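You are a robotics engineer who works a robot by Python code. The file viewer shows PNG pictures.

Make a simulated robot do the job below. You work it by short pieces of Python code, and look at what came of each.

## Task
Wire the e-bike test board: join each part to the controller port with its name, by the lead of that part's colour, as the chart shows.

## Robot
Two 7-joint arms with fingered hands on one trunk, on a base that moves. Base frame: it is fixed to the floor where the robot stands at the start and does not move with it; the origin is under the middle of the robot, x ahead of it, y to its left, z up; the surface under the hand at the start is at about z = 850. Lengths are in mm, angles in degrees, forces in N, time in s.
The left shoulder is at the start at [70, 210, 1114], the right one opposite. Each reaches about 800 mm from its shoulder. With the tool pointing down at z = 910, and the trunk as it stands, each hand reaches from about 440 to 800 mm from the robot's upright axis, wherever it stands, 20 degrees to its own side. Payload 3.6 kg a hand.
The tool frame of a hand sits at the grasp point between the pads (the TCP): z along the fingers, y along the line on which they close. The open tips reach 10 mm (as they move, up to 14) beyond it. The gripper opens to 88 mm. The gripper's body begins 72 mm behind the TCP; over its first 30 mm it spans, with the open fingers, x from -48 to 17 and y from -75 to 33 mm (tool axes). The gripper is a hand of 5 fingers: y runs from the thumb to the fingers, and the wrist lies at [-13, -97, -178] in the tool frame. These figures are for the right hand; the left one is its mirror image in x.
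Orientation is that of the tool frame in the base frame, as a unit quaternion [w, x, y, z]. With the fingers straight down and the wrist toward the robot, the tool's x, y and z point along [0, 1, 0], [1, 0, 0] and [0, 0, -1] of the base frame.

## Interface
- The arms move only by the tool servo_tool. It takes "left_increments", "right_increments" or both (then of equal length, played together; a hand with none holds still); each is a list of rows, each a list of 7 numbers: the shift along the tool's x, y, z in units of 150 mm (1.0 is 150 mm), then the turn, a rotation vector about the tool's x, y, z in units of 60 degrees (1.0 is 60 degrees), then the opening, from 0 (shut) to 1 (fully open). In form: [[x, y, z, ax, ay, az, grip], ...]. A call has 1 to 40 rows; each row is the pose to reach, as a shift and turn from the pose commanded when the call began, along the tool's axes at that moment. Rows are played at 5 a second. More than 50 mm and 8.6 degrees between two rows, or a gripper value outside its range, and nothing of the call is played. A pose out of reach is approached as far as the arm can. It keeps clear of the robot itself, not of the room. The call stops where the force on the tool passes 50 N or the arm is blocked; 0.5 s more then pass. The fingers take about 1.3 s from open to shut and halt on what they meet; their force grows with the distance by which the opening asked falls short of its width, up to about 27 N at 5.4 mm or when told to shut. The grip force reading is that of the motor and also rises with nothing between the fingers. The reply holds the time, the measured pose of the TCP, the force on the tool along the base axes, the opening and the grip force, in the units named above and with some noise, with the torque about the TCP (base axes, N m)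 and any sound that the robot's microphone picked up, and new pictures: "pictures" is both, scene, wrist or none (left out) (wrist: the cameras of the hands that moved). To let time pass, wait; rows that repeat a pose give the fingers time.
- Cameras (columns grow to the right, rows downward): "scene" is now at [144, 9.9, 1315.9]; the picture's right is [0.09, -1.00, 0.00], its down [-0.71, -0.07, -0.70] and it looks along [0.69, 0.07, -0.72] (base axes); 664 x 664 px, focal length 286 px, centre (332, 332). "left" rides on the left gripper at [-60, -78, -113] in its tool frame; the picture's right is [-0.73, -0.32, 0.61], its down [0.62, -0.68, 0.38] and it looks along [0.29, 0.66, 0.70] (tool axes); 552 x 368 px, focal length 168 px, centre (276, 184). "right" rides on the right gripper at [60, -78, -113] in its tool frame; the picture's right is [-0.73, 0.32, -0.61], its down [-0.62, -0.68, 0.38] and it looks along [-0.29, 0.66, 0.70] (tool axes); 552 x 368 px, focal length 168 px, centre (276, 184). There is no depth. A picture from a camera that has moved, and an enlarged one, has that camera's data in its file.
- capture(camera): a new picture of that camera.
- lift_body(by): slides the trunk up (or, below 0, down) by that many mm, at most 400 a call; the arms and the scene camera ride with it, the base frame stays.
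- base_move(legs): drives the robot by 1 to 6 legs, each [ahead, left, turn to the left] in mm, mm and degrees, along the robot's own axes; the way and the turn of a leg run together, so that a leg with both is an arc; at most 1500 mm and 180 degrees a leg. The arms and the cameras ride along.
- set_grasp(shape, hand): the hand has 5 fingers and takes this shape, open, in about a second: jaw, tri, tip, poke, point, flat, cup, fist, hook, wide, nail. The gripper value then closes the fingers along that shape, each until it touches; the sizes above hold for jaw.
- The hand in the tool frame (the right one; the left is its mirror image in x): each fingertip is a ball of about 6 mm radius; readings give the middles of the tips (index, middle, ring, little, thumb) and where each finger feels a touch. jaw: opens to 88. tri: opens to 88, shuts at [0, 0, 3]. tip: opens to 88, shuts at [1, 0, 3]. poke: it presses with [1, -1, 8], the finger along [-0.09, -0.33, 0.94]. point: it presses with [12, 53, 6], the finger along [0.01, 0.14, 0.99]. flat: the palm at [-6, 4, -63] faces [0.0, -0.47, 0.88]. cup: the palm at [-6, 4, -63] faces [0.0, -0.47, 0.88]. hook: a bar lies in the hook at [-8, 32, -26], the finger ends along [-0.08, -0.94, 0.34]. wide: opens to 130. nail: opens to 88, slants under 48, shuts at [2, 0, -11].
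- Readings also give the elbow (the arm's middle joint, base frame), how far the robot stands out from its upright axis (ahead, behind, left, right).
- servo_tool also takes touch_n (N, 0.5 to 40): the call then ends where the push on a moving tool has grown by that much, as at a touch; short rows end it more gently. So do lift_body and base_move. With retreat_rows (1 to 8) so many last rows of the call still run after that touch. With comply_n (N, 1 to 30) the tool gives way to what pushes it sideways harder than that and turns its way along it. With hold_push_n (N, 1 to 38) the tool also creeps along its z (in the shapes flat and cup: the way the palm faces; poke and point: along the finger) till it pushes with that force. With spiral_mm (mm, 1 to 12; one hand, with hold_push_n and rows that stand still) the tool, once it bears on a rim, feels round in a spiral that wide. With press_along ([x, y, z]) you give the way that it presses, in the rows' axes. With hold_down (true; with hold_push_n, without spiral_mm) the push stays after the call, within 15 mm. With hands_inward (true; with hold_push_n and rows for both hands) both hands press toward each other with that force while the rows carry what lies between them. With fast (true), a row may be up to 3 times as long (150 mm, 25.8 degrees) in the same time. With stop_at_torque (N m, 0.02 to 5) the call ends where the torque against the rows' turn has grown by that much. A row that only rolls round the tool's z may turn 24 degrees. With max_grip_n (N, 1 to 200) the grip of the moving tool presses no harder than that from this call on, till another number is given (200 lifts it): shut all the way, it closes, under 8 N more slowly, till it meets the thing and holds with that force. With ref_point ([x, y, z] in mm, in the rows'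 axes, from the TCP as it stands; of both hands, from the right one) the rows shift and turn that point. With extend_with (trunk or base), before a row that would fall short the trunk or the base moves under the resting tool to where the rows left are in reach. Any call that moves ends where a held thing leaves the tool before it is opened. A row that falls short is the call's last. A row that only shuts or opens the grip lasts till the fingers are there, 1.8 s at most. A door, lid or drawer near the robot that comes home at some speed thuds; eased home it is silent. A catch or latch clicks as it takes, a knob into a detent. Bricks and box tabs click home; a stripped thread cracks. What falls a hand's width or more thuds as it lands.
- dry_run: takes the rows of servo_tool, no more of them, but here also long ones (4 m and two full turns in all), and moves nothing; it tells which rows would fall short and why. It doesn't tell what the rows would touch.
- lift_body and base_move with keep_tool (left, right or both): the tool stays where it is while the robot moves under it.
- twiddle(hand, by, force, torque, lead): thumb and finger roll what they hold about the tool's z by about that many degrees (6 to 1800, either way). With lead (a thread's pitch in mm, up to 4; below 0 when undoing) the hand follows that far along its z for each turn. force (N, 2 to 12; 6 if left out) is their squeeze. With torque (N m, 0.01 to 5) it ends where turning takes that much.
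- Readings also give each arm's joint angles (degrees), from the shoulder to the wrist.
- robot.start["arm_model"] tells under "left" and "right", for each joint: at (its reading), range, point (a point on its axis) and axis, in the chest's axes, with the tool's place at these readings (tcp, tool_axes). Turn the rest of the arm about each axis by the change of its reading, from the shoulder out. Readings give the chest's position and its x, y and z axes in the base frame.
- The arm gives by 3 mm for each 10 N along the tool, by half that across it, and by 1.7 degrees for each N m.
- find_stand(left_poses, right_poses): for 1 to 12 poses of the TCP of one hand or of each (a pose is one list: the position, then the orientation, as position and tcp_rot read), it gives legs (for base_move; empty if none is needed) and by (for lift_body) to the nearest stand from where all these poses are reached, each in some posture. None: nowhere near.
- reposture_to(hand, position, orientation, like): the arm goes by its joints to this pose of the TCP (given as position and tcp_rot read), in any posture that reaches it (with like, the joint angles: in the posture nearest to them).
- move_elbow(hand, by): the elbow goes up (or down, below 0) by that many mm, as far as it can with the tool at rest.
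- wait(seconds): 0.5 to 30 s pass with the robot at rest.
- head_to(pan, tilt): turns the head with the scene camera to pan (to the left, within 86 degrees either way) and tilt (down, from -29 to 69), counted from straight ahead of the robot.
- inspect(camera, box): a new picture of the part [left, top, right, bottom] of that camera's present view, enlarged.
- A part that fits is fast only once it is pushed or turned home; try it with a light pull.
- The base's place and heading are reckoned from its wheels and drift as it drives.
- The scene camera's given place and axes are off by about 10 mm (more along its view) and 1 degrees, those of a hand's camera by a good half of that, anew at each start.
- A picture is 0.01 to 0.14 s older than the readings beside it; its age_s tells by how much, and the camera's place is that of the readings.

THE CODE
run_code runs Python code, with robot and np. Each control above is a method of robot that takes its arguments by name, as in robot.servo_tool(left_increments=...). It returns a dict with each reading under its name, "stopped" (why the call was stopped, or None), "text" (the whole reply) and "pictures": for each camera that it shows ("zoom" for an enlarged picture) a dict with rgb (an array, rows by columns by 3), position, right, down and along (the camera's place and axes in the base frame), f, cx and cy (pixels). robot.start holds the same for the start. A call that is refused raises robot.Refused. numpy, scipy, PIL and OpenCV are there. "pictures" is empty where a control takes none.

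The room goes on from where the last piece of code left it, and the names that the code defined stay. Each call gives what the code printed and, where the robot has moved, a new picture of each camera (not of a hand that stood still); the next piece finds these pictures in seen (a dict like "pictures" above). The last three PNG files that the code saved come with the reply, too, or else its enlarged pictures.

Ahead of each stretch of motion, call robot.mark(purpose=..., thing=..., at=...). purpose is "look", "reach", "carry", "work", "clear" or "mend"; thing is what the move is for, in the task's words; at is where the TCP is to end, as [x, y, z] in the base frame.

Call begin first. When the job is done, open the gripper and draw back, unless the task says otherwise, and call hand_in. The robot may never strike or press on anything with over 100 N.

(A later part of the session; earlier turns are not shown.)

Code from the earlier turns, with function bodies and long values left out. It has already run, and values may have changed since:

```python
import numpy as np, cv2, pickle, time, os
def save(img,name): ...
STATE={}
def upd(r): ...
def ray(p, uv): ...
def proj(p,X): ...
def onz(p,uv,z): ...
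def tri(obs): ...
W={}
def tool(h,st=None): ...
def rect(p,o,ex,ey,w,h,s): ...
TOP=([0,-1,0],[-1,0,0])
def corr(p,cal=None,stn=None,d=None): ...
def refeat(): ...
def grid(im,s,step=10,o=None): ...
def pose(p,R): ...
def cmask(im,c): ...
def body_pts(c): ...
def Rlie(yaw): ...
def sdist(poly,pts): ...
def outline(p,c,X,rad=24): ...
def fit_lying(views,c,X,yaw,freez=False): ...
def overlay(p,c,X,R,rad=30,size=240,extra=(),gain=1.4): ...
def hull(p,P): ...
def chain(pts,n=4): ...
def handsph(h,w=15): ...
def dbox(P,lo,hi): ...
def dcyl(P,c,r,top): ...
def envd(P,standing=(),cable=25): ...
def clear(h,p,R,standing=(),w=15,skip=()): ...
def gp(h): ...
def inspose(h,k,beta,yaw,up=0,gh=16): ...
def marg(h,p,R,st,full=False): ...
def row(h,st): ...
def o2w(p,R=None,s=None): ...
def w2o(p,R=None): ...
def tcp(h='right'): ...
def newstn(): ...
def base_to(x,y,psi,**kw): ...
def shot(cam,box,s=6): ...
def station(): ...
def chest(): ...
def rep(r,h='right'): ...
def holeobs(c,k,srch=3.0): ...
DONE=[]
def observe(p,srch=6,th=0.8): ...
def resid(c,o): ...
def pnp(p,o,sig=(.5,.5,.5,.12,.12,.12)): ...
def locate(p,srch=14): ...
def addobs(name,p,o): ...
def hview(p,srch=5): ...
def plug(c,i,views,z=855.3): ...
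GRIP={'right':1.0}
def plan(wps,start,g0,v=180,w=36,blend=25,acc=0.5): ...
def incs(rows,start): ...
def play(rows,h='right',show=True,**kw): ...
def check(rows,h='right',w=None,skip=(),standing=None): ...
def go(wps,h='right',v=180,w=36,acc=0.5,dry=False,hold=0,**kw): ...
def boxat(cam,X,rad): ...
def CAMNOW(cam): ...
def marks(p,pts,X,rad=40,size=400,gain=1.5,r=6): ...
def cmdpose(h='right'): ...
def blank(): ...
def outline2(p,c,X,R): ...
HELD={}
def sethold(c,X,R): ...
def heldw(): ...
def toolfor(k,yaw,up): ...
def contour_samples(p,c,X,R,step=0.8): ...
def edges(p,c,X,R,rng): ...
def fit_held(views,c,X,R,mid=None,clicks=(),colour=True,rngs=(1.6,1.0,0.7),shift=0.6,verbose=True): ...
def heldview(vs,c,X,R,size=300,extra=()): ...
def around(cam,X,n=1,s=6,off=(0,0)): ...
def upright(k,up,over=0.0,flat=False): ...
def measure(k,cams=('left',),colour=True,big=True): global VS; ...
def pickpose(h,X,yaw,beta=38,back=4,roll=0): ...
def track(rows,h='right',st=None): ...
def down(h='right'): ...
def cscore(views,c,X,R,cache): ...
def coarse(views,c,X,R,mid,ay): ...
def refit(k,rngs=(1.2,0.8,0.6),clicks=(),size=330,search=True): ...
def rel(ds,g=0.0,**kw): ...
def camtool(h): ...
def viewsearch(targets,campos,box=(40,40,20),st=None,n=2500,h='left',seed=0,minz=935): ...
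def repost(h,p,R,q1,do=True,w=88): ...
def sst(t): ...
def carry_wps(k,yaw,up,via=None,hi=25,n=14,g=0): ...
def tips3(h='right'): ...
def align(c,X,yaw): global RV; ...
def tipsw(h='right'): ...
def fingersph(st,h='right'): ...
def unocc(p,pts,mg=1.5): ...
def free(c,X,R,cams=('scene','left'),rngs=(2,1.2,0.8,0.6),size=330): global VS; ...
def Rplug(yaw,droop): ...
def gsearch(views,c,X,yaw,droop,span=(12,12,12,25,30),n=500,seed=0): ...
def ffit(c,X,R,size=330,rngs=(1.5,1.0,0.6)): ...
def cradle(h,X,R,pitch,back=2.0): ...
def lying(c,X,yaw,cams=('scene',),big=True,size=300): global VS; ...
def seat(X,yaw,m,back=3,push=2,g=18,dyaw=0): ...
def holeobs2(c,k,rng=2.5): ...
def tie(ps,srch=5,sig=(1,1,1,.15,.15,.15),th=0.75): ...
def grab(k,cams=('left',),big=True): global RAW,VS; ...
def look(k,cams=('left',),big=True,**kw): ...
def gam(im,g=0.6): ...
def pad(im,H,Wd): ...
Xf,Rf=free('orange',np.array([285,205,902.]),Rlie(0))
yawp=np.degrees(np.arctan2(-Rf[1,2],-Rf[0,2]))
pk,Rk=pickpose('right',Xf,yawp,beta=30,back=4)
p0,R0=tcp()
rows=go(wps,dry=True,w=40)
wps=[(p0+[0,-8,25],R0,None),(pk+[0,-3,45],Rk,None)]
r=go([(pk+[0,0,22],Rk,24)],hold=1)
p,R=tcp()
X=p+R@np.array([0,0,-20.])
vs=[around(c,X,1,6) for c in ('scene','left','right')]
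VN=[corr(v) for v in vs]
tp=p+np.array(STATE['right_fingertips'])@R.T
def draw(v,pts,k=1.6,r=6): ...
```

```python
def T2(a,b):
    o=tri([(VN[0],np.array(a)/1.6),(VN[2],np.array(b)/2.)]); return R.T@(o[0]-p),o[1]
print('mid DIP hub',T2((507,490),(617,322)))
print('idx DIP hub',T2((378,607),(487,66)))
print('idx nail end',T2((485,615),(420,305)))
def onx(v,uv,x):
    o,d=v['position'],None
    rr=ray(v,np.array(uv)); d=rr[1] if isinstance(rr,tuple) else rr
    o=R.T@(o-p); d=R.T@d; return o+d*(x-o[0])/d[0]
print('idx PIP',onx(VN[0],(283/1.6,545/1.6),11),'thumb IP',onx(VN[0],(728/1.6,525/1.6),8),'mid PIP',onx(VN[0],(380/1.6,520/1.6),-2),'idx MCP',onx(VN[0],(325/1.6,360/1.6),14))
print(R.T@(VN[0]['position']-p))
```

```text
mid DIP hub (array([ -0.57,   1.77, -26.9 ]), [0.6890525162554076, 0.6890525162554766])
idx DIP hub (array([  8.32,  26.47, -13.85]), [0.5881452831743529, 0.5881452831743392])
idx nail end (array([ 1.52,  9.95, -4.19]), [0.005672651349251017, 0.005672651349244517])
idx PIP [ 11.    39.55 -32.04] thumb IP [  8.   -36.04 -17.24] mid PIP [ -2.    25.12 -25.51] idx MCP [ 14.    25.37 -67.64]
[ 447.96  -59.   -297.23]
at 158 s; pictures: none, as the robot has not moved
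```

```python
GP=np.array([2.1,-1.3,-12.8])
pk,Rk=pickpose('right',Xf,yawp,beta=22,back=7)
robot.mark(purpose='reach',thing='orange lead plug',at=[float(x) for x in pk])
r=go([(pk+[0,0,20],Rk,32),(pk+[0,0,7],Rk,32)],v=60); print(r['right_fingertips'])
Xl,yl,m=lying('orange',Xf,yawp)
```

```text
t 159.8 stop None | p [287.3 208.6 894.1] F [0.1, -0.2, -0.6] M [-0.01, 0.02, -0.02] w 31.6 g 0.0 q [96, 10, -124, 92, -32, 37, 131]
   > right joints allow a turn about the tool's z of: [40.0, -50.0]
[[0.7, 22.2, -10.5], [-6.6, -3.3, -39.2], [-21.0, -5.9, -47.3], [-30.3, -7.3, -52.2], [1.6, -23.4, -11.4]]
right n 5 res 0.02 0.04 d [ 0.11 -0.23 -0.36  0.04 -0.02 -0.04]
scene n 4 res 0.04 0.07 d [-0.27 -0.11  0.26 -0.    0.14 -0.08]
plug [283.44 206.16 901.29] yaw 22.6 droop -0.5 tips(up,side,fwd) [[2.5, 22.7, -8.0], [3.6, -22.9, -7.2]] mid [ 3.01 -0.13 -7.62]
at 160 s; pictures: scene, right, a.png
```

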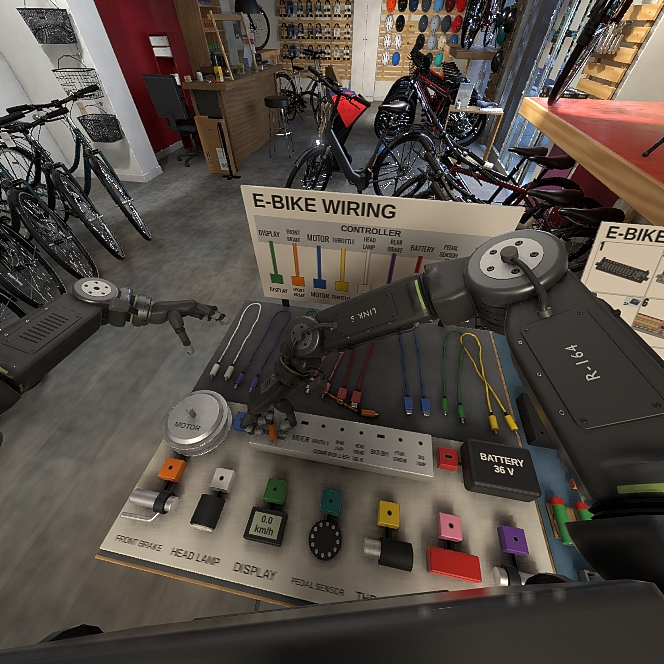

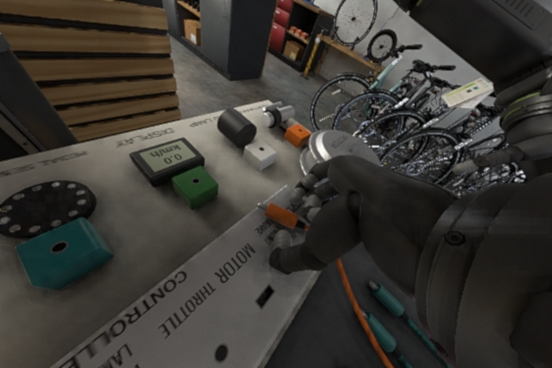

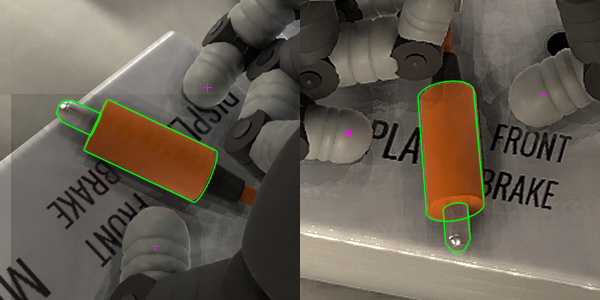

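```python
p,R=tcp()
r=play([(p,R,26/88)],max_grip_n=5); print(r['right_fingertips'])
p,R=tcp()
r=play([(p,R,26/88)]*4,hold_push_n=2,press_along=down(),max_grip_n=5); print(r['right_fingertips'])
print(r['text'])
Xl,yl,m=lying('orange',Xl,yl)
```

```text
t 161.0 stop None | p [287.6 208.8 894.2] F [0.4, -0.7, -0.1] M [-0.01, -0.02, 0.0] w 25.6 g 0.1 q [96, 10, -124, 92, -32, 37, 131]
   > right_mean force: [-0.01, -0.17, 0.05]
   > right joints allow a turn about the tool's z of: [40.0, -50.0]
[[1.9, 19.2, -10.8], [-6.7, -2.7, -40.5], [-21.0, -5.9, -47.3], [-31.4, -7.0, -51.1], [1.8, -19.9, -10.8]]
t 162.1 stop None | p [286.6 207.9 893.6] F [-0.7, 0.0, 0.5] M [0.03, 0.04, 0.01] w 26.3 g 0.3 q [96, 9, -124, 92, -32, 37, 131]
   > right_mean force: [-0.28, 0.08, 0.04]
   > right joints allow a turn about the tool's z of: [40.0, -50.0]
[[1.9, 19.2, -10.8], [-6.7, -2.7, -40.5], [-21.0, -5.9, -47.3], [-31.4, -7.0, -51.1], [0.9, -20.0, -12.1]]
time: 162.1
left_position: [447.0, 398.0, 952.4]
left_tcp_rot: [0.244, 0.751, 0.519, -0.327]
left_force: [-0.4, 0.1, 0.3]
left_mean force: [-0.06, -0.16, 0.02]
left_moment: [-0.02, -0.06, 0.02]
left_gripper_width: 87.7
left_grasp_force: 0.1
left_shape: jaw
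left_fingertips: [[-5.5, 48.6, 1.3], [8.8, 50.3, 2.5], [22.8, 49.6, -0.3], [36.0, 47.9, -16.4], [0.2, -50.8, 0.5]]
left_joint angles: [66.2, 47.8, -72.6, 58.9, 136.7, -68.0, -26.7]
left_elbow: [119.4, 505.7, 1110.4]
right_position: [285.8, 208.4, 893.6]
right_tcp_rot: [-0.189, -0.191, 0.962, -0.037]
right_force: [-0.7, 0.0, 0.5]
right_mean force: [-0.28, 0.08, 0.04]
right_moment: [0.03, 0.04, 0.01]
right_gripper_width: 26.3
right_grasp_force: 0.3
right_shape: nail
right_fingertips: [[1.9, 19.2, -10.8], [-6.7, -2.7, -40.5], [-21.0, -5.9, -47.3], [-31.4, -7.0, -51.1], [0.9, -20.0, -12.1]]
right_joint angles: [95.8, 9.4, -123.8, 91.5, -31.6, 36.9, 131.0]
right_elbow: [380.2, -98.4, 1206.9]
right joints allow a turn about the tool's z of: [40.0, -50.0]
trunk travel left (down, up): [-730.0, 210.0]
robot x, y, heading: [-45.8, 24.2, 15.2]
stands out: [645.0, 267.0, 490.0, 304.0]
chest position: [-42.4, 31.8, 1195.0]
chest axes: [[0.9653, 0.261, -0.0034], [-0.261, 0.9653, -0.0013], [0.0029, 0.0021, 1.0]]
head pan, tilt: [-5.0, 47.0]
right n 5 res 0.02 0.04 d [-0.05  1.1  -0.62  0.07 -0.08 -0.04]
scene n 5 res 0.04 0.07 d [-0.32 -0.24  0.62 -0.01  0.15 -0.07]
plug [283.45 205.88 901.79] yaw 22.2 droop 0.6 tips(up,side,fwd) [[1.9, 20.9, -6.4], [2.7, -18.3, -7.8]] mid [ 2.32  1.3  -7.11]
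at 162 s; pictures: scene, right, a.png
```

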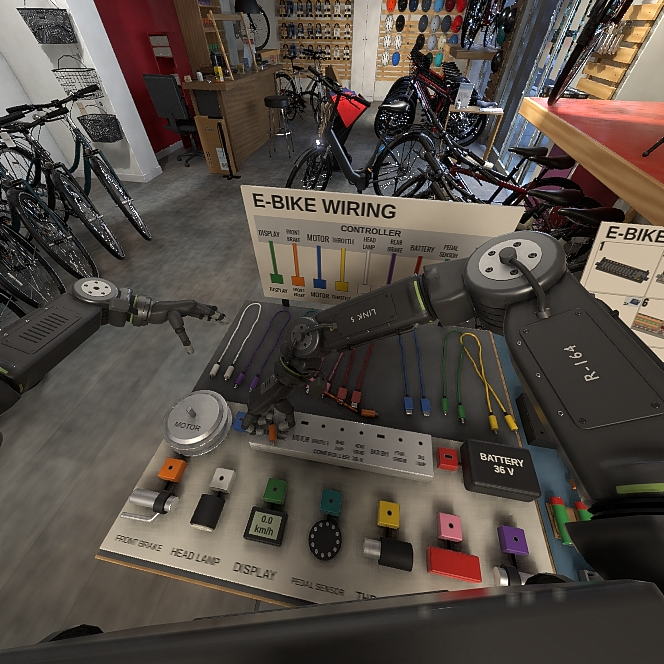

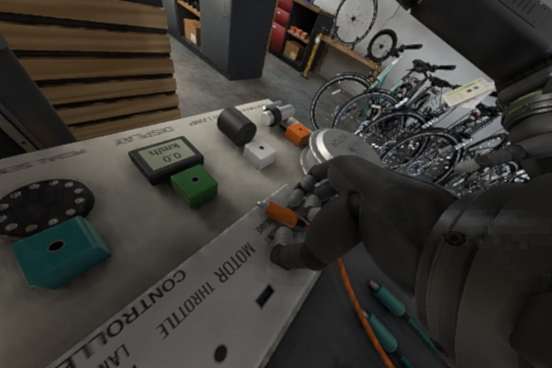

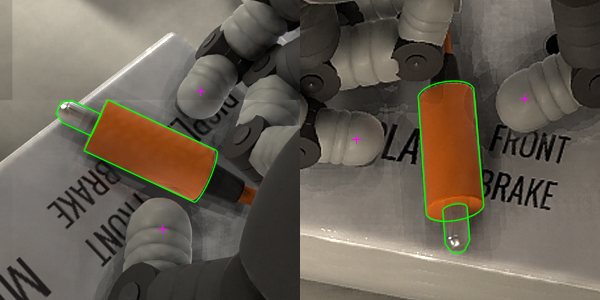

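```python
p,R=tcp(); side=Rlie(yl)[:,1]
r=play([(p-side*0.8+[0,0,-1],R,26/88)]*5,hold_push_n=3,press_along=down(),max_grip_n=5); print(r['right_fingertips'])
p,R=tcp()
r=play([(p,R,0)]*2,hold_push_n=3,press_along=down(),max_grip_n=5); print(r['right_fingertips'])
p,R=tcp()
r=play([(p+[0,0,8*i],R,0) for i in (1,2,3)],max_grip_n=5); print(r['right_fingertips'])
p2,R2=tcp()
Xl2,Rl2=free('orange',Xl+p2-p,Rlie(yl),cams=('scene',)); sethold('orange',Xl2,Rl2)
```

```text
t 163.4 stop None | p [286.6 207.4 893.1] F [0.7, 0.9, 4.6] M [-0.01, -0.02, 0.01] w 26.3 g 0.1 q [96, 10, -124, 91, -32, 37, 131]
   > right_mean force: [-0.22, 0.98, 4.2]
   > right_touch: [[-1.1, 14.9, -5.1], -, -, -, [-1.8, -20.0, -5.5]]
   > right joints allow a turn about the tool's z of: [40.0, -50.0]
[[0.6, 19.4, -10.3], [-6.7, -2.7, -40.5], [-21.0, -5.9, -47.3], [-31.4, -7.0, -51.1], [0.9, -20.0, -12.1]]
t 164.5 stop None | p [286.7 208.3 891.7] F [-0.9, 0.1, 1.5] M [-0.01, -0.01, -0.01] w 10.2 g 5.1 q [96, 10, -124, 91, -32, 37, 131]
   > right_mean force: [0.12, -0.17, 2.7]
   > right_touch: [[0.9, 6.3, -8.1], -, -, -, [0.7, -8.3, -9.1]]
   > right joints allow a turn about the tool's z of: [40.0, -50.0]
[[2.9, 8.5, -10.2], [-6.7, -2.7, -40.5], [-21.0, -5.9, -47.3], [-31.4, -7.0, -51.1], [2.2, -13.7, -12.5]]
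t 165.8 stop None | p [286.6 208.  914.8] F [0.6, 0.5, -0.4] M [-0.01, 0.01, 0.01] w 8.0 g 3.6 q [99, 10, -123, 94, -31, 38, 132]
   > right_touch: [[3.8, 3.9, -10.3], -, -, -, [1.9, -8.7, -11.7]]
   > right joints allow a turn about the tool's z of: [50.0, -50.0]
[[2.8, 7.9, -10.0], [-7.0, -2.8, -44.9], [-21.3, -5.5, -50.8], [-29.6, -4.8, -56.1], [2.2, -13.7, -12.5]]
right n 6 res 0.03 0.05 d [ 0.36  0.53  0.41  0.09 -0.12  0.  ]
scene n 4 res 0.02 0.04 d [-0.17 -0.13  0.1  -0.03  0.13 -0.01]
fit pts [('r', 0, 42), ('r', 1, 25), ('s', 0, 39), ('s', 1, 18)] shift [ 0.27 -0.11  0.05] sd [0.13 0.28 0.46 0.51 1.07]
plug [283.21 205.03 923.85] yaw 24.5 droop -0.2
held: centre [ 7.39 -1.45 -6.76] axis [ 0.93 -0.04  0.37] pitch 22.0 skew -2.3 pinch in plug [ 2.33 -1.7  -6.15] wide [0.04 1.   0.01]
at 166 s; pictures: scene, right, a.png
```

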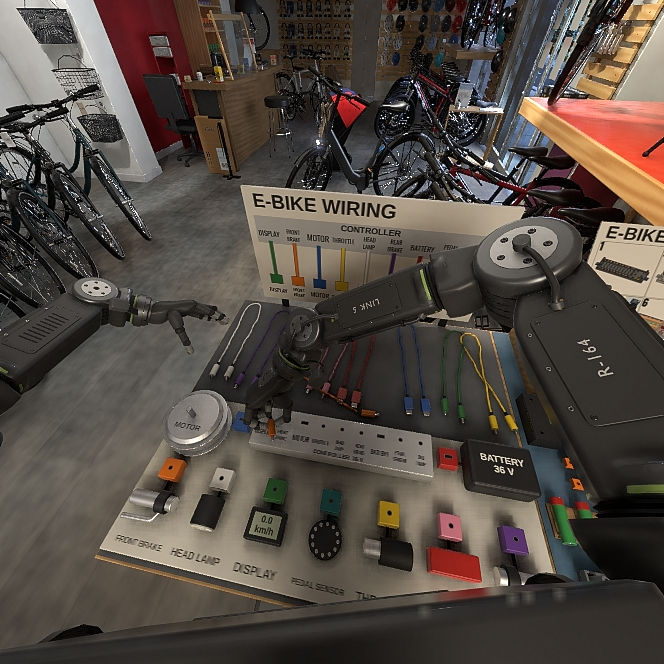

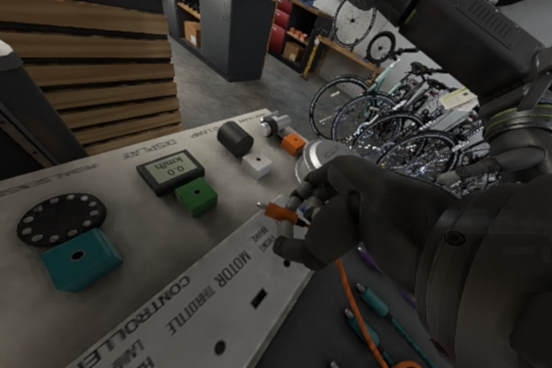

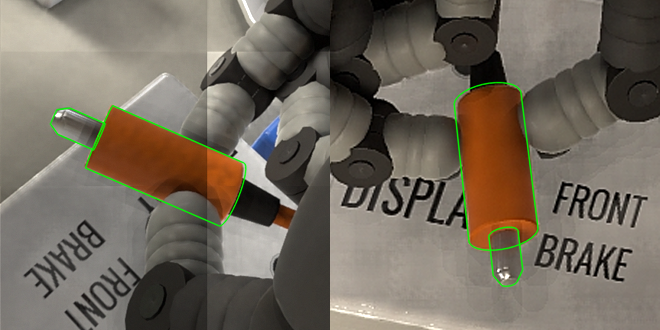

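```python
def handsph(h,w=15):
    g=min(w,48)/2+5.5
    S=chain([[2.5,g,-11,5.5],[2.3,g+13.5,-13.8,6.5],[5,g*0.6+31.5,-32,7],[8,25,-67,10]])+chain([[2,-g-2,-12.5,6],[2,-g-23,-17.3,7],[2,-g*0.6-28,-46,9],[3,-g*0.3-20,-70,14]])
    S+=chain([[-7,-3,-42,6],[-6.5,2,-27,6.5],[-7.5,25,-25.5,7],[-6,24,-62,9]])+chain([[-21,-6,-48,6],[-21,0,-33,6.5],[-22.5,22,-29,7],[-22,22,-62,9]])+chain([[-30.5,-7,-52,6],[-32,1,-38,6],[-35,18,-36,6.5],[-38,17,-62,9]])
    S+=[[-14,0,-80,30],[-14,-30,-102,31],[-13,-62,-132,42],[-13,-97,-178,55],[61,-84,-122,16],[45,-80,-122,11],[30,-76,-122,11]]
    S=np.array(S,float)
    if h=='left': S[:,0]*=-1
    return S
def fingersph(st):
    p,R=o2w(*tool('right',st)); t=np.array(st['right_fingertips']); a,b=t[0],t[4]
    S=chain([np.r_[a+[0,1,0],5.7],np.r_[a+[0,14,-2],6.5],np.r_[a+[2,27,-20],7]],5)+chain([np.r_[b+[0,-1,0],6],np.r_[b+[0,-21,-4],7.5],np.r_[b+[0,-20,-34],9]],5)+chain([[-7,-3,-42,6],[-6.5,2,-27,7],[-7.5,25,-25.5,7]],3); S=np.array(S)
    return p+S[:,:3]@R.T,S[:,3]
wps=carry_wps('c_orange',85,8,g=0)
rows=go(wps,dry=True,w=40,v=200); track(rows)
for p,R,g in rows[::2]: print((p+R@HELD['X']).round(0),(R@HELD['R'])[:,2])
```

```text
rows 17 min clear [(28.3, 'ctrl', 0, 0), (33.1, 'ctrl', 14, 16)] | dry: every row is in reach right fingertips at the last pose, as now bent (base frame): [[306.0, 189.0, 933.0], [315.0, 160.0, 955.0], [318.0, 159.0, 970.0], [319.0, 158.0, 980.0], [328.0, 186.0, 934.0]]
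track: max err 0.0 min margin 25 end q [ 58.  37. -85. 103. -44.  42.  22.] max step 12.0
[284. 205. 927.] [-0.9  -0.44  0.  ]
[286. 204. 937.] [-0.81 -0.58 -0.09]
[291. 201. 942.] [-0.67 -0.68 -0.3 ]
[296. 199. 945.] [-0.5  -0.7  -0.51]
[301. 196. 946.] [-0.33 -0.65 -0.69]
[306. 194. 944.] [-0.17 -0.53 -0.83]
[311. 192. 941.] [-0.05 -0.35 -0.94]
[314. 190. 933.] [-0.01 -0.11 -0.99]
[316. 190. 927.] [ 0. -0. -1.]
at 166 s; pictures: scene
```

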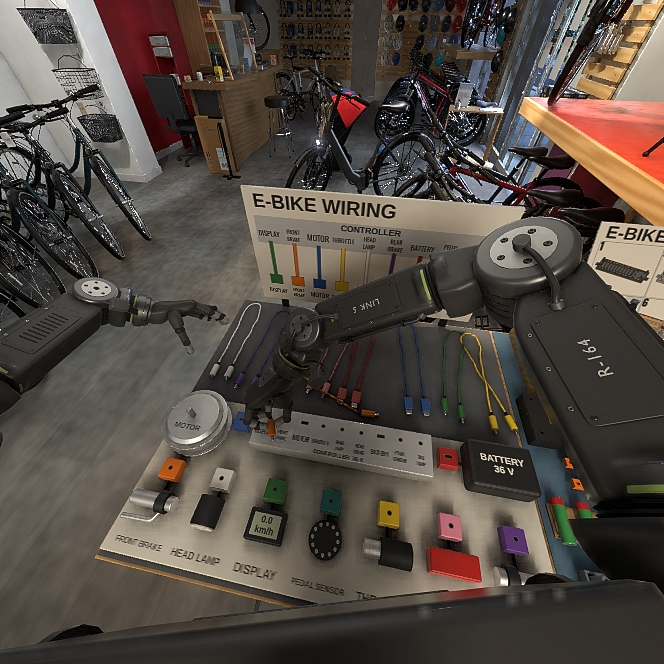

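```python
robot.mark(purpose='carry',thing='orange lead plug to the controller FRONT BRAKE port',at=[float(x) for x in wps[-1][0]])
r=play(rows,max_grip_n=5); print(r['right_fingertips'])
X,Rp=look('c_orange')
```

```text
t 169.7 stop None | p [315.1 197.8 932.3] F [-0.6, -0.7, -0.1] M [0.01, 0.0, 0.0] w 7.5 g 3.2 q [59, 37, -86, 104, -43, 41, 22]
   > right_touch: [[3.5, 3.6, -9.6], -, -, -, [2.6, -8.0, -10.7]]
   > right joints allow a turn about the tool's z of: [160.0, -140.0]
[[2.8, 7.9, -10.0], [-7.0, -2.8, -44.9], [-20.8, -4.2, -50.7], [-31.0, -5.9, -56.2], [3.3, -13.1, -11.9]]
no features
left tie [ 0.66  1.65 -1.3   0.08  0.02 -0.07] n 5 bad {} 
Traceback (most recent call last):
  File "code114", line 3, in <module>
    X,Rp=look('c_orange')
         ~~~~^^^^^^^^^^^^
  File "code96", line 44, in look
    HELD['X0'],HELD['R0']=HELD['X'].copy(),HELD['R'].copy(); grab(k,cams,big); return refit(k,**kw)
                                                                                      ~~~~~^^^^^^^^
  File "code77", line 12, in unocc
    P,r=fingersph(p['state'],HELD.get('h','right')); dep=(P-p['position'])@p['along']; ok=dep>r+3; P,r,dep=P[ok],r[ok],dep[ok]; u=proj(p,P); k=p['f']/dep
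        ~~~~~~~~~^^^^^^^^^^^^^^^^^^^^^^^^^^^^^^^^^^
TypeError: fingersph() takes 1 positional argument but 2 were given
at 170 s; pictures: scene, right, 1267_zoom.png, 1268_zoom.png, 1269_zoom.png
```

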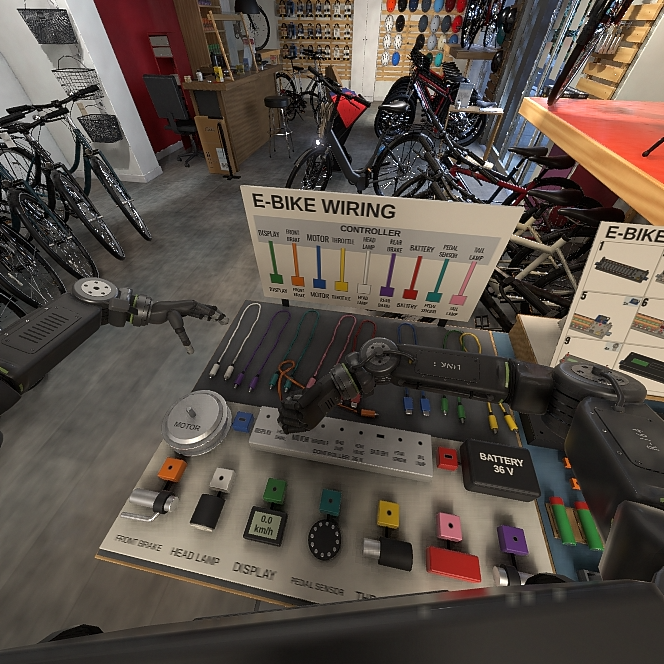

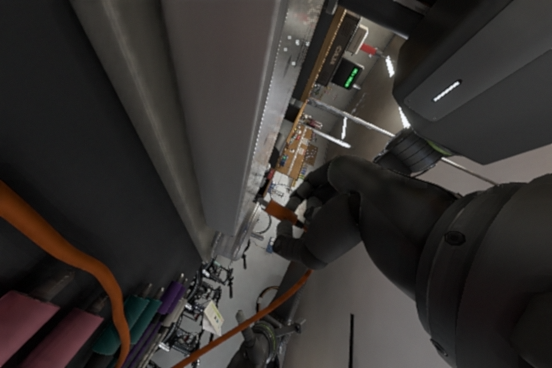

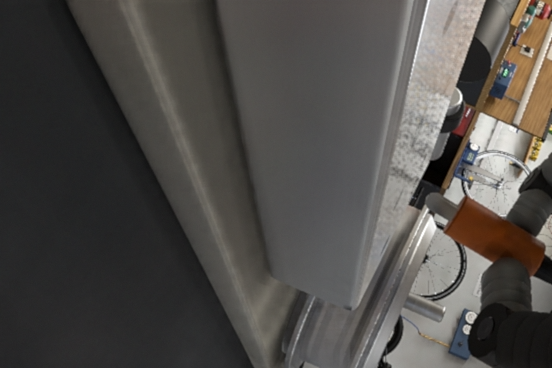

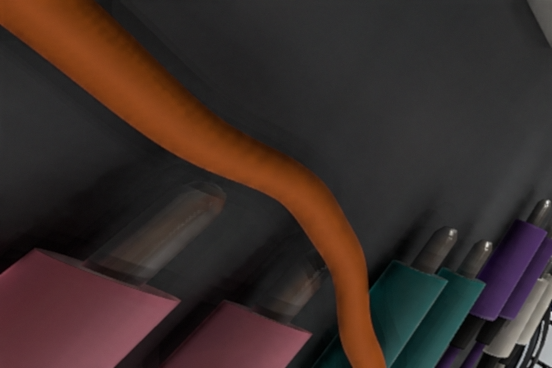

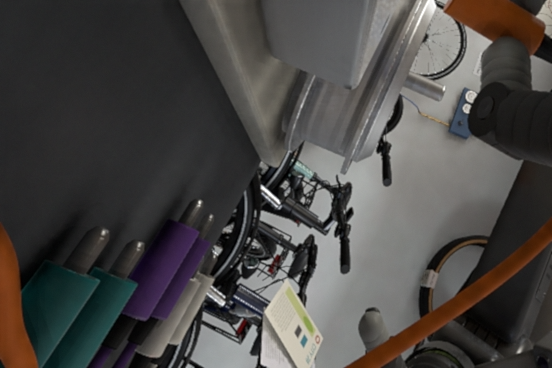

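```python
def fingersph(st,h='right'):
    p,R=o2w(*tool(h,st)); t=np.array(st[h+'_fingertips'],float); sg=np.array([1 if h=='right' else -1,1,1]); a,b=t[0]*sg,t[4]*sg
    S=chain([np.r_[a+[0,1,0],5.7],np.r_[a+[0,14,-2],6.5],np.r_[a+[2,27,-20],7]],5)+chain([np.r_[b+[0,-1,0],6],np.r_[b+[0,-21,-4],7.5],np.r_[b+[0,-20,-34],9]],5)+chain([[-7,-3,-42,6],[-6.5,2,-27,7],[-7.5,25,-25.5,7]],3); S=np.array(S)
    return p+(S[:,:3]*sg)@R.T,S[:,3]
X,Rp=refit('c_orange')
```

```text
coarse [10.04 -3.38 -0.27 -0.86  0.89]
fit pts [('r', 0, 49), ('r', 1, 26), ('l', 0, 53), ('l', 1, 16)] shift [-0.09 -0.06  0.03] sd [0.17 0.3  0.09 0.22 0.46]
held: centre [ 9.3  -2.02 -7.31] axis [0.97 0.03 0.23] pitch 13.2 skew 1.6 pinch in plug [ 2.12 -0.38 -6.93] wide [-0.03  1.   -0.01]
tip-hole [-1.51 -5.7   7.29] lean xy deg [-4.63 -8.64] wide [-0.99  0.09  0.07]
at 170 s; pictures: a.png
```

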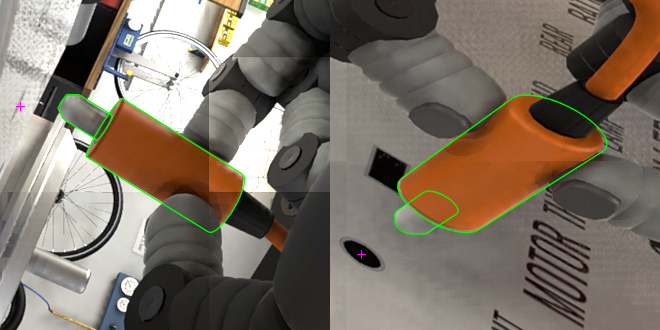

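```python
pt,Rt=upright('c_orange',3)
print(clear('right',pt,Rt),clear('right',pt-[0,0,13],Rt))
r=go([(pt,Rt,0)],v=60,w=25,max_grip_n=5); print(r['right_fingertips'])
X,Rp=look('c_orange')
```

```text
(28.41933446977191, 'ctrl', 4) (15.419334469771911, 'ctrl', 4)
t 171.2 stop None | p [314.4 198.2 929.1] F [0.0, -0.5, -0.7] M [0.03, -0.02, 0.0] w 7.5 g 3.2 q [52, 37, -81, 103, -42, 42, 9]
   > right_touch: [[2.7, 3.7, -10.2], -, -, -, [1.9, -8.4, -10.6]]
   > right joints allow a turn about the tool's z of: [170.0, -110.0]
[[2.8, 7.9, -10.0], [-7.0, -2.8, -44.9], [-20.8, -4.2, -50.7], [-31.0, -5.9, -56.2], [3.3, -13.1, -11.9]]
no features
left tie [ 0.53  1.08 -1.49  0.11  0.   -0.12] n 4 bad {} 
coarse [-1.65  0.59 -0.38  0.12  0.13]
fit pts [('r', 0, 44), ('r', 1, 26), ('l', 0, 48), ('l', 1, 16)] shift [-0.28 -0.17  0.42] sd [0.17 0.32 0.12 0.22 0.48]
held: centre [ 9.5  -2.08 -6.93] axis [0.97 0.03 0.23] pitch 13.6 skew 1.6 pinch in plug [ 2.39 -0.32 -7.22] wide [-0.03  1.   -0.01]
tip-hole [ 0.39 -0.17  2.03] lean xy deg [0.12 0.57] wide [-1.    0.09 -0.  ]
at 171 s; pictures: scene, right, a.png
```

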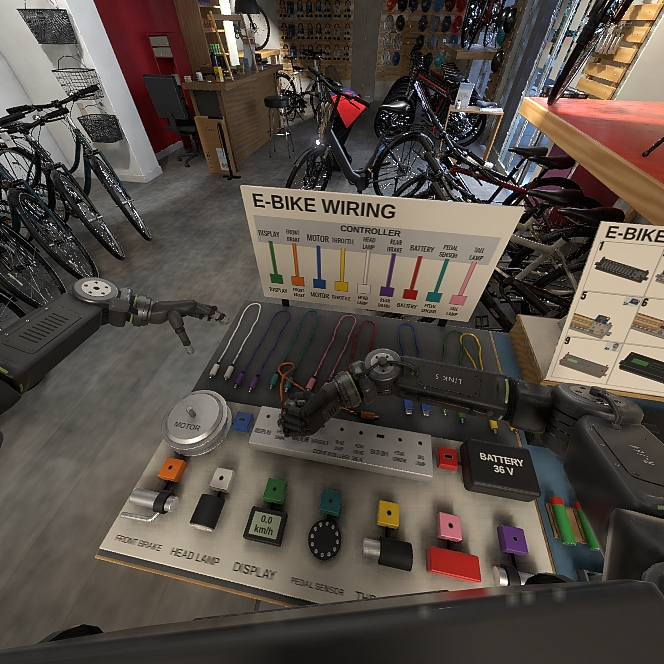

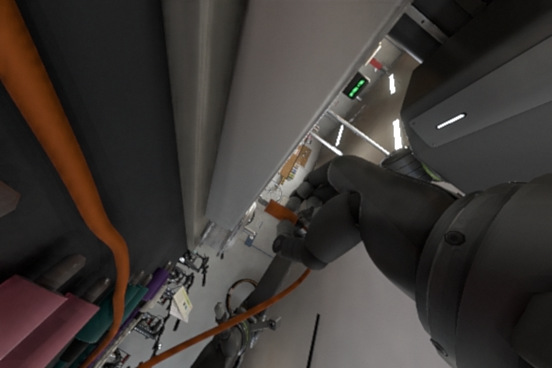

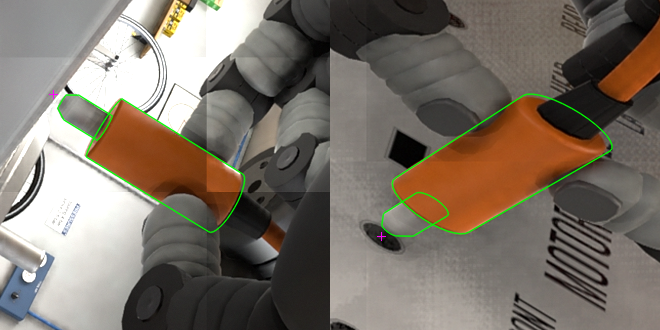

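```python
p,R=tcp(); robot.mark(purpose='work',thing='orange lead plug into the controller FRONT BRAKE port',at=[float(x) for x in p+[0,0,-12]])
r=play([(p+[-0.3,0.1,-d],R,0) for d in (2,4,6,8,10,11.5)],touch_n=3,max_grip_n=8); print(r['right_fingertips'])
X,Rp=look('c_orange')
```

```text
t 172.9 stop stopped in row 6 (right hand): the force on the tool changed by as much as was asked; the commanded pose now lies on the row's line, as far along as the tool got | p [315.5 199.5 923.2] F [0.7, -0.1, 0.3] M [-0.01, 0.0, 0.0] w 7.5 g 5.2 q [51, 37, -81, 103, -42, 42, 8]
   > right_touch: [[3.1, 4.4, -10.4], -, -, -, [1.9, -9.9, -11.5]]
   > right joints allow a turn about the tool's z of: [170.0, -110.0]
   > stopped in row 6 (right hand): the force on the tool changed by as much as was asked; the commanded pose now lies on the row's line, as far along as the tool got
[[2.8, 7.9, -10.0], [-7.3, -1.9, -48.6], [-20.5, -5.6, -53.6], [-31.1, -4.5, -58.3], [2.8, -13.2, -11.1]]
no features
left tie [ 0.38  2.11 -0.66  0.13  0.    0.01] n 3 bad {} 
coarse [ 2.63 -0.27  1.61  1.5  -0.74]
fit pts [('r', 0, 45), ('r', 1, 6), ('l', 0, 47), ('l', 1, 15)] shift [-0.1   0.13 -0.19] sd [0.18 0.32 0.13 0.22 0.57]
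held: centre [ 9.39 -0.56 -9.84] axis [0.97 0.03 0.24] pitch 13.6 skew 1.6 pinch in plug [-0.87 -1.9  -6.62] wide [-0.03  1.   -0.  ]
tip-hole [-0.29 -1.5  -3.15] lean xy deg [0.11 0.65] wide [-1.    0.09 -0.  ]
at 173 s; pictures: scene, right, a.png
```

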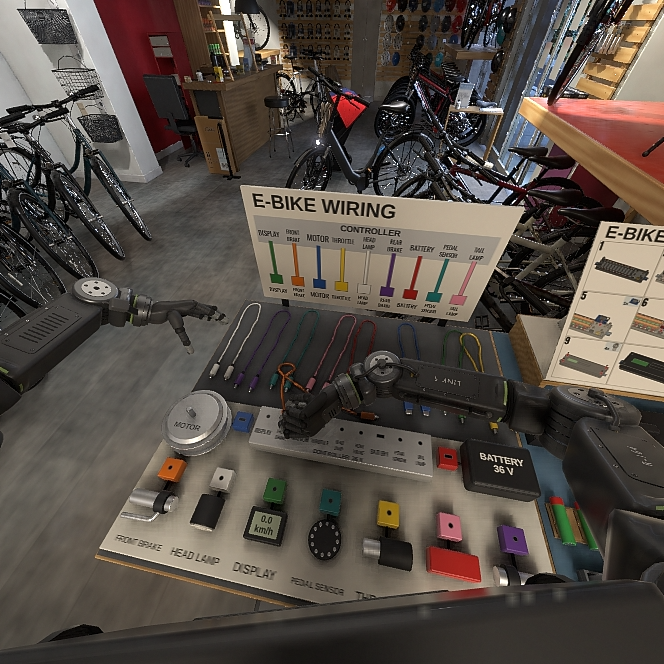

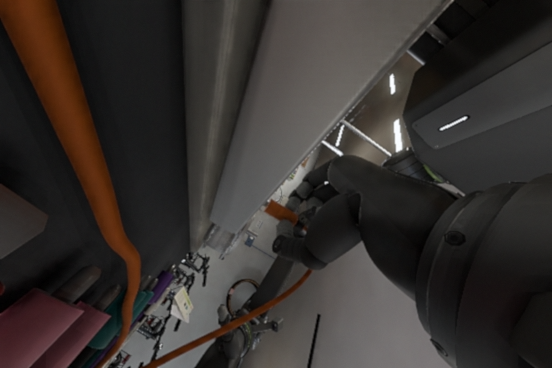

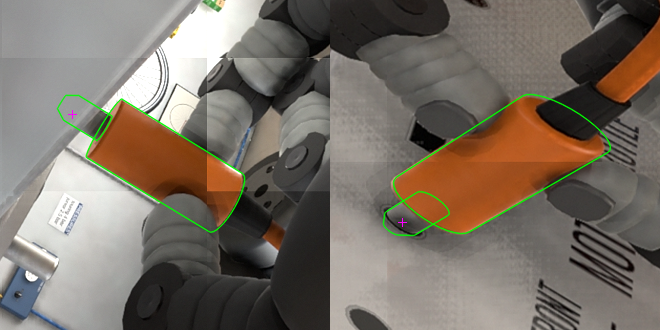

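```python
p,R=tcp()
r=play([(p+[0,0,-d],R,0) for d in (1,3,5,7,9,11)],touch_n=12,max_grip_n=15); print(r['right_fingertips'])
X,Rp=look('c_orange')
```

```text
t 175.3 stop stopped in row 6 (right hand): the force on the tool changed by as much as was asked; the commanded pose now lies on the row's line, as far along as the tool got | p [313.5 198.9 918.8] F [-1.0, 0.4, 4.3] M [-0.06, 0.05, -0.01] w 6.9 g 14.4 q [51, 37, -80, 102, -42, 42, 7]
   > right_touch: [[2.7, 5.6, -11.0], -, -, -, [2.5, -7.3, -12.3]]
   > right joints allow a turn about the tool's z of: [170.0, -110.0]
   > stopped in row 6 (right hand): the force on the tool changed by as much as was asked; the commanded pose now lies on the row's line, as far along as the tool got
[[2.6, 7.4, -11.0], [-7.0, -2.0, -49.0], [-21.1, -2.7, -55.4], [-31.4, -4.9, -59.3], [2.1, -12.3, -12.0]]
no features
left tie [ 0.42  1.91 -0.85  0.12 -0.   -0.02] n 3 bad {} 
coarse [-10.43   4.47  -0.08  -0.54  -1.68]
fit pts [('r', 0, 37), ('l', 0, 41), ('l', 1, 11)] shift [-0.21 -0.05  0.1 ] sd [0.18 0.34 0.2  0.28 0.91]
held: centre [ 6.48 -1.97 -8.32] axis [ 0.97 -0.01  0.23] pitch 13.5 skew -0.7 pinch in plug [ 2.13 -0.55 -4.75] wide [0.01 1.   0.01]
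tip-hole [ 0.15 -0.24 -5.  ] lean xy deg [2.36 0.28] wide [-0.99  0.09 -0.04]
at 175 s; pictures: scene, right, a.png
```

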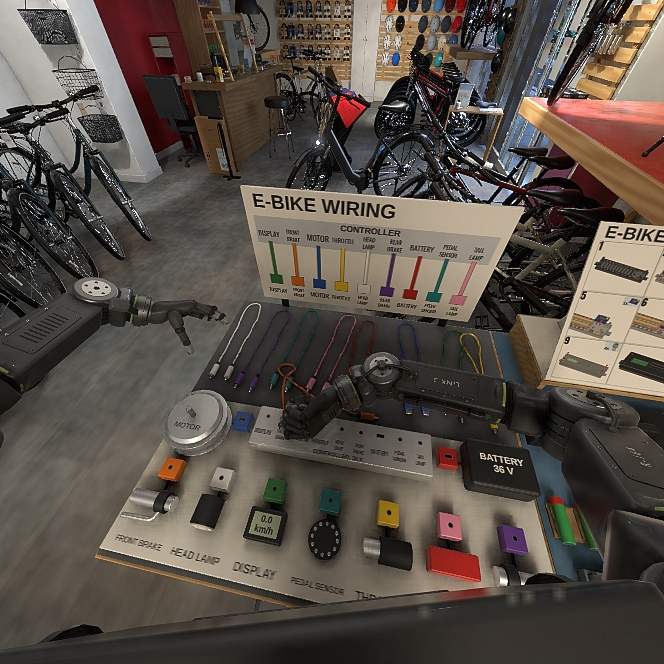

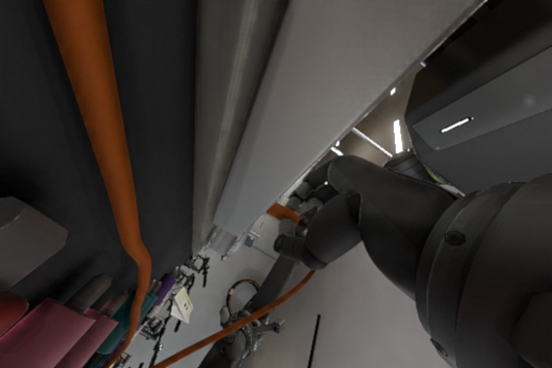

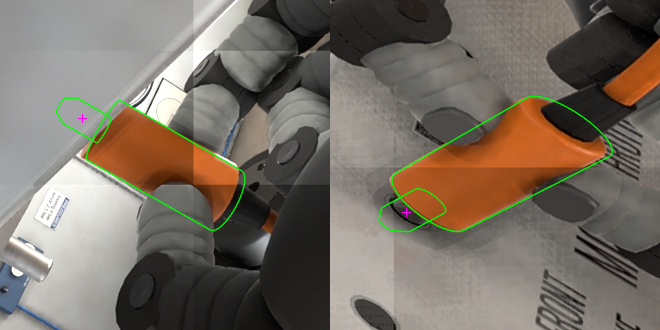

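```python
p,R=tcp()
r=play([(p+[0.5,0,-d],R,0) for d in (1,4,7,10,12)],touch_n=20,max_grip_n=26); print(r['right_fingertips'])
X,Rp=look('c_orange')
```

```text
t 177.0 stop None | p [313.4 199.6 911.5] F [-2.2, 1.0, 19.2] M [-0.21, 0.12, -0.03] w 5.4 g 25.9 q [50, 36, -80, 100, -42, 43, 6]
   > right_touch: [[3.2, 5.3, -11.0], -, -, -, [-1.5, -7.0, -12.2]]
   > right joints allow a turn about the tool's z of: [170.0, -110.0]
   > heard: snap
[[3.0, 7.6, -9.0], [-7.0, -2.0, -49.0], [-21.1, -2.7, -55.4], [-31.4, -4.9, -59.3], [-0.9, -10.4, -13.4]]
no features
left tie [-0.51  1.23 -0.23  0.14  0.08  0.07] n 3 bad {} 
coarse [ 1.05  1.52  0.49  0.35 -2.98]
fit pts [('r', 0, 18), ('l', 0, 43)] shift [0. 0. 0.] sd [0.2  0.35 0.39 0.33 0.98]
held: centre [ 3.53 -1.7  -9.67] axis [ 0.96 -0.06  0.27] pitch 15.5 skew -3.4 pinch in plug [ 0.81  0.13 -2.81] wide [0.06 1.   0.02]
tip-hole [ 0.83  0.58 -9.03] lean xy deg [5.27 2.08] wide [-0.99  0.09 -0.09]
at 177 s; pictures: scene, right, a.png
```

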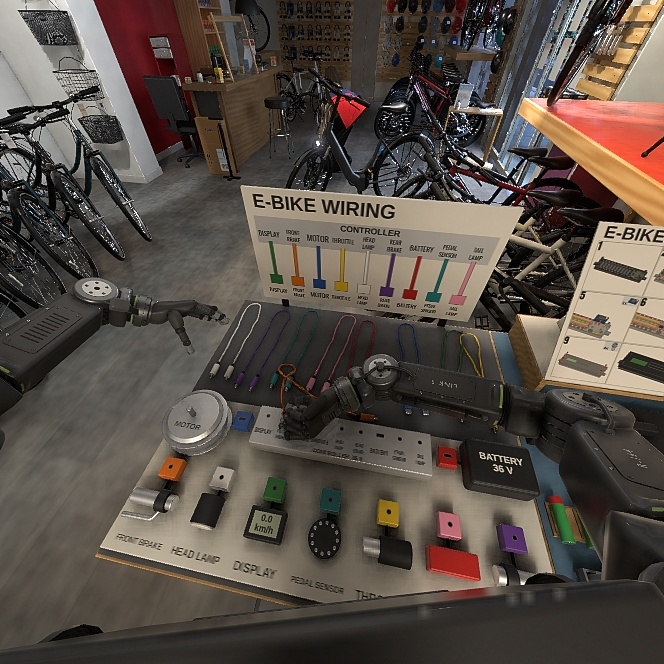

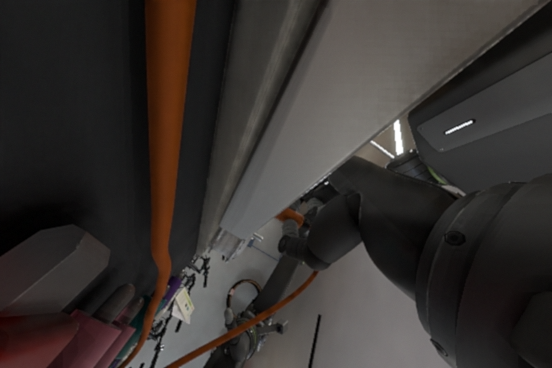

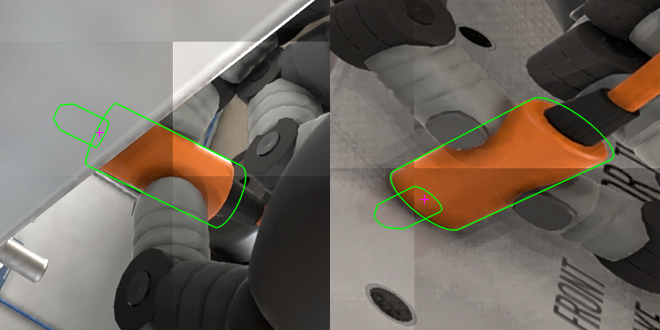

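```python
p,R=tcp(); robot.mark(purpose='clear',thing='orange lead plug',at=[float(x) for x in p+[0,-45,50]])
r=play([(p+[0,0,3],R,26/88),(p+[0,0,3],R,30/88)],max_grip_n=200)
p,R=tcp()
r=go([(p+[0,-18,10],R,30),(p+[0,-45,55],R,30)],v=100)
DONE.append('c_orange')
a=around('left',W['c_orange']+[0,0,15],1,6); b=shot('scene',[190,280,540,560],3)
save(np.vstack([pad(gam(a['rgb']),368,1050),pad(gam(b['rgb']),840,1050)]),'a')
```

```text
t 178.8 stop None | p [315.5 200.3 908.8] F [-0.1, 0.0, -0.6] M [0.0, -0.02, 0.05] w 29.8 g 0.1 q [50, 36, -80, 100, -42, 43, 6]
   > right joints allow a turn about the tool's z of: [170.0, -110.0]
t 180.6 stop None | p [314.6 154.5 963.9] F [0.3, 0.1, 0.2] M [0.0, 0.0, -0.02] w 29.4 g 0.0 q [53, 47, -78, 112, -40, 44, 11]
   > right joints allow a turn about the tool's z of: [170.0, -120.0]
at 181 s; pictures: scene, right, a.png
```

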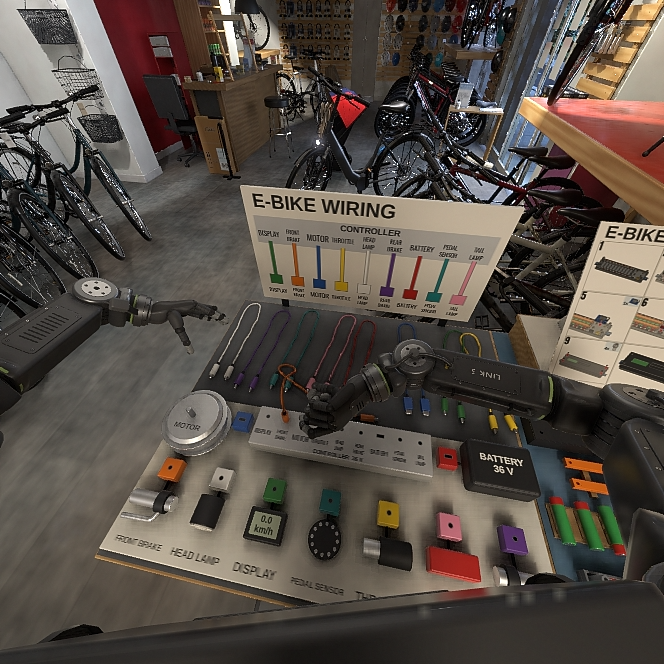

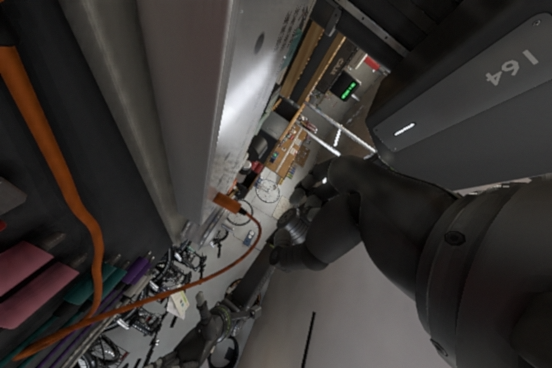

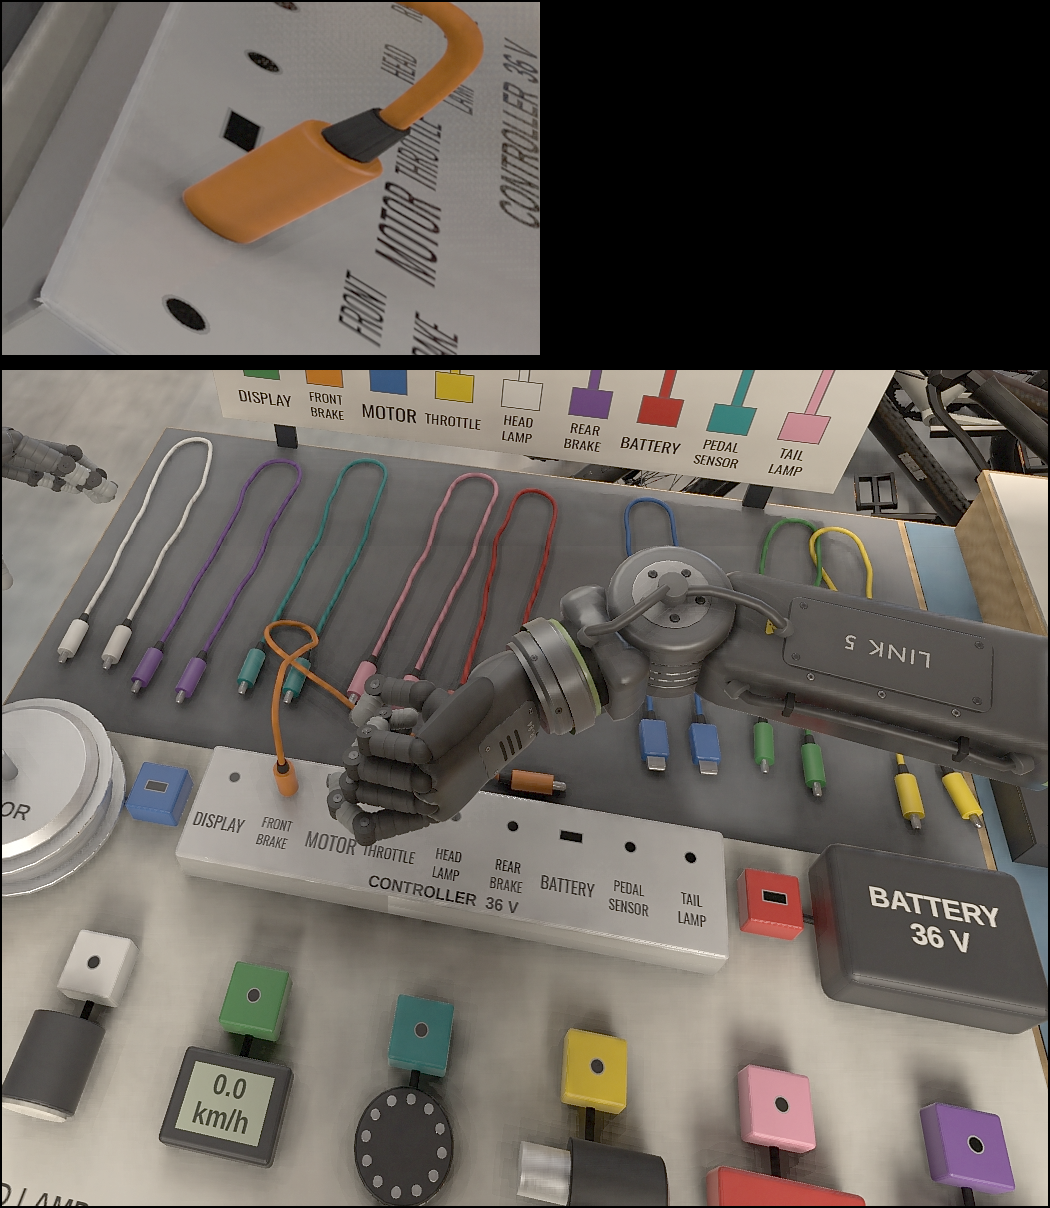

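```python
s=shot('scene',[60,270,580,640],4); hview(s); cs=corr(s)
top=rect(cs,[440,70,855.5],*TOP,760,440,1.5)
save(grid(gam(top),1.5,50),'a')
print(TOP)
print('front-left corner',onz(cs,((95.5-60)*4,(556-270)*4),860),onz(cs,((270-60)*4,(599-270)*4),860))
X1,y1,e=fit_lying([cs],'orange',[365,20,856],85); print(X1,y1,e)
save(gam(cv2.resize(s['rgb'],None,fx=0.6,fy=0.6,interpolation=cv2.INTER_AREA)),'b')
```

```text
scene n 40 res 0.02 0.07 d [-0.18  0.03 -0.07 -0.03  0.14 -0.06]
([0, -1, 0], [-1, 0, 0])
front-left corner [ 66.32 422.46 860.  ] [ 67.1  144.75 860.  ]
[366.04  34.34 856.  ] 91.12311404972989 0.30145976232246396
at 181 s; pictures: a.png, b.png
```

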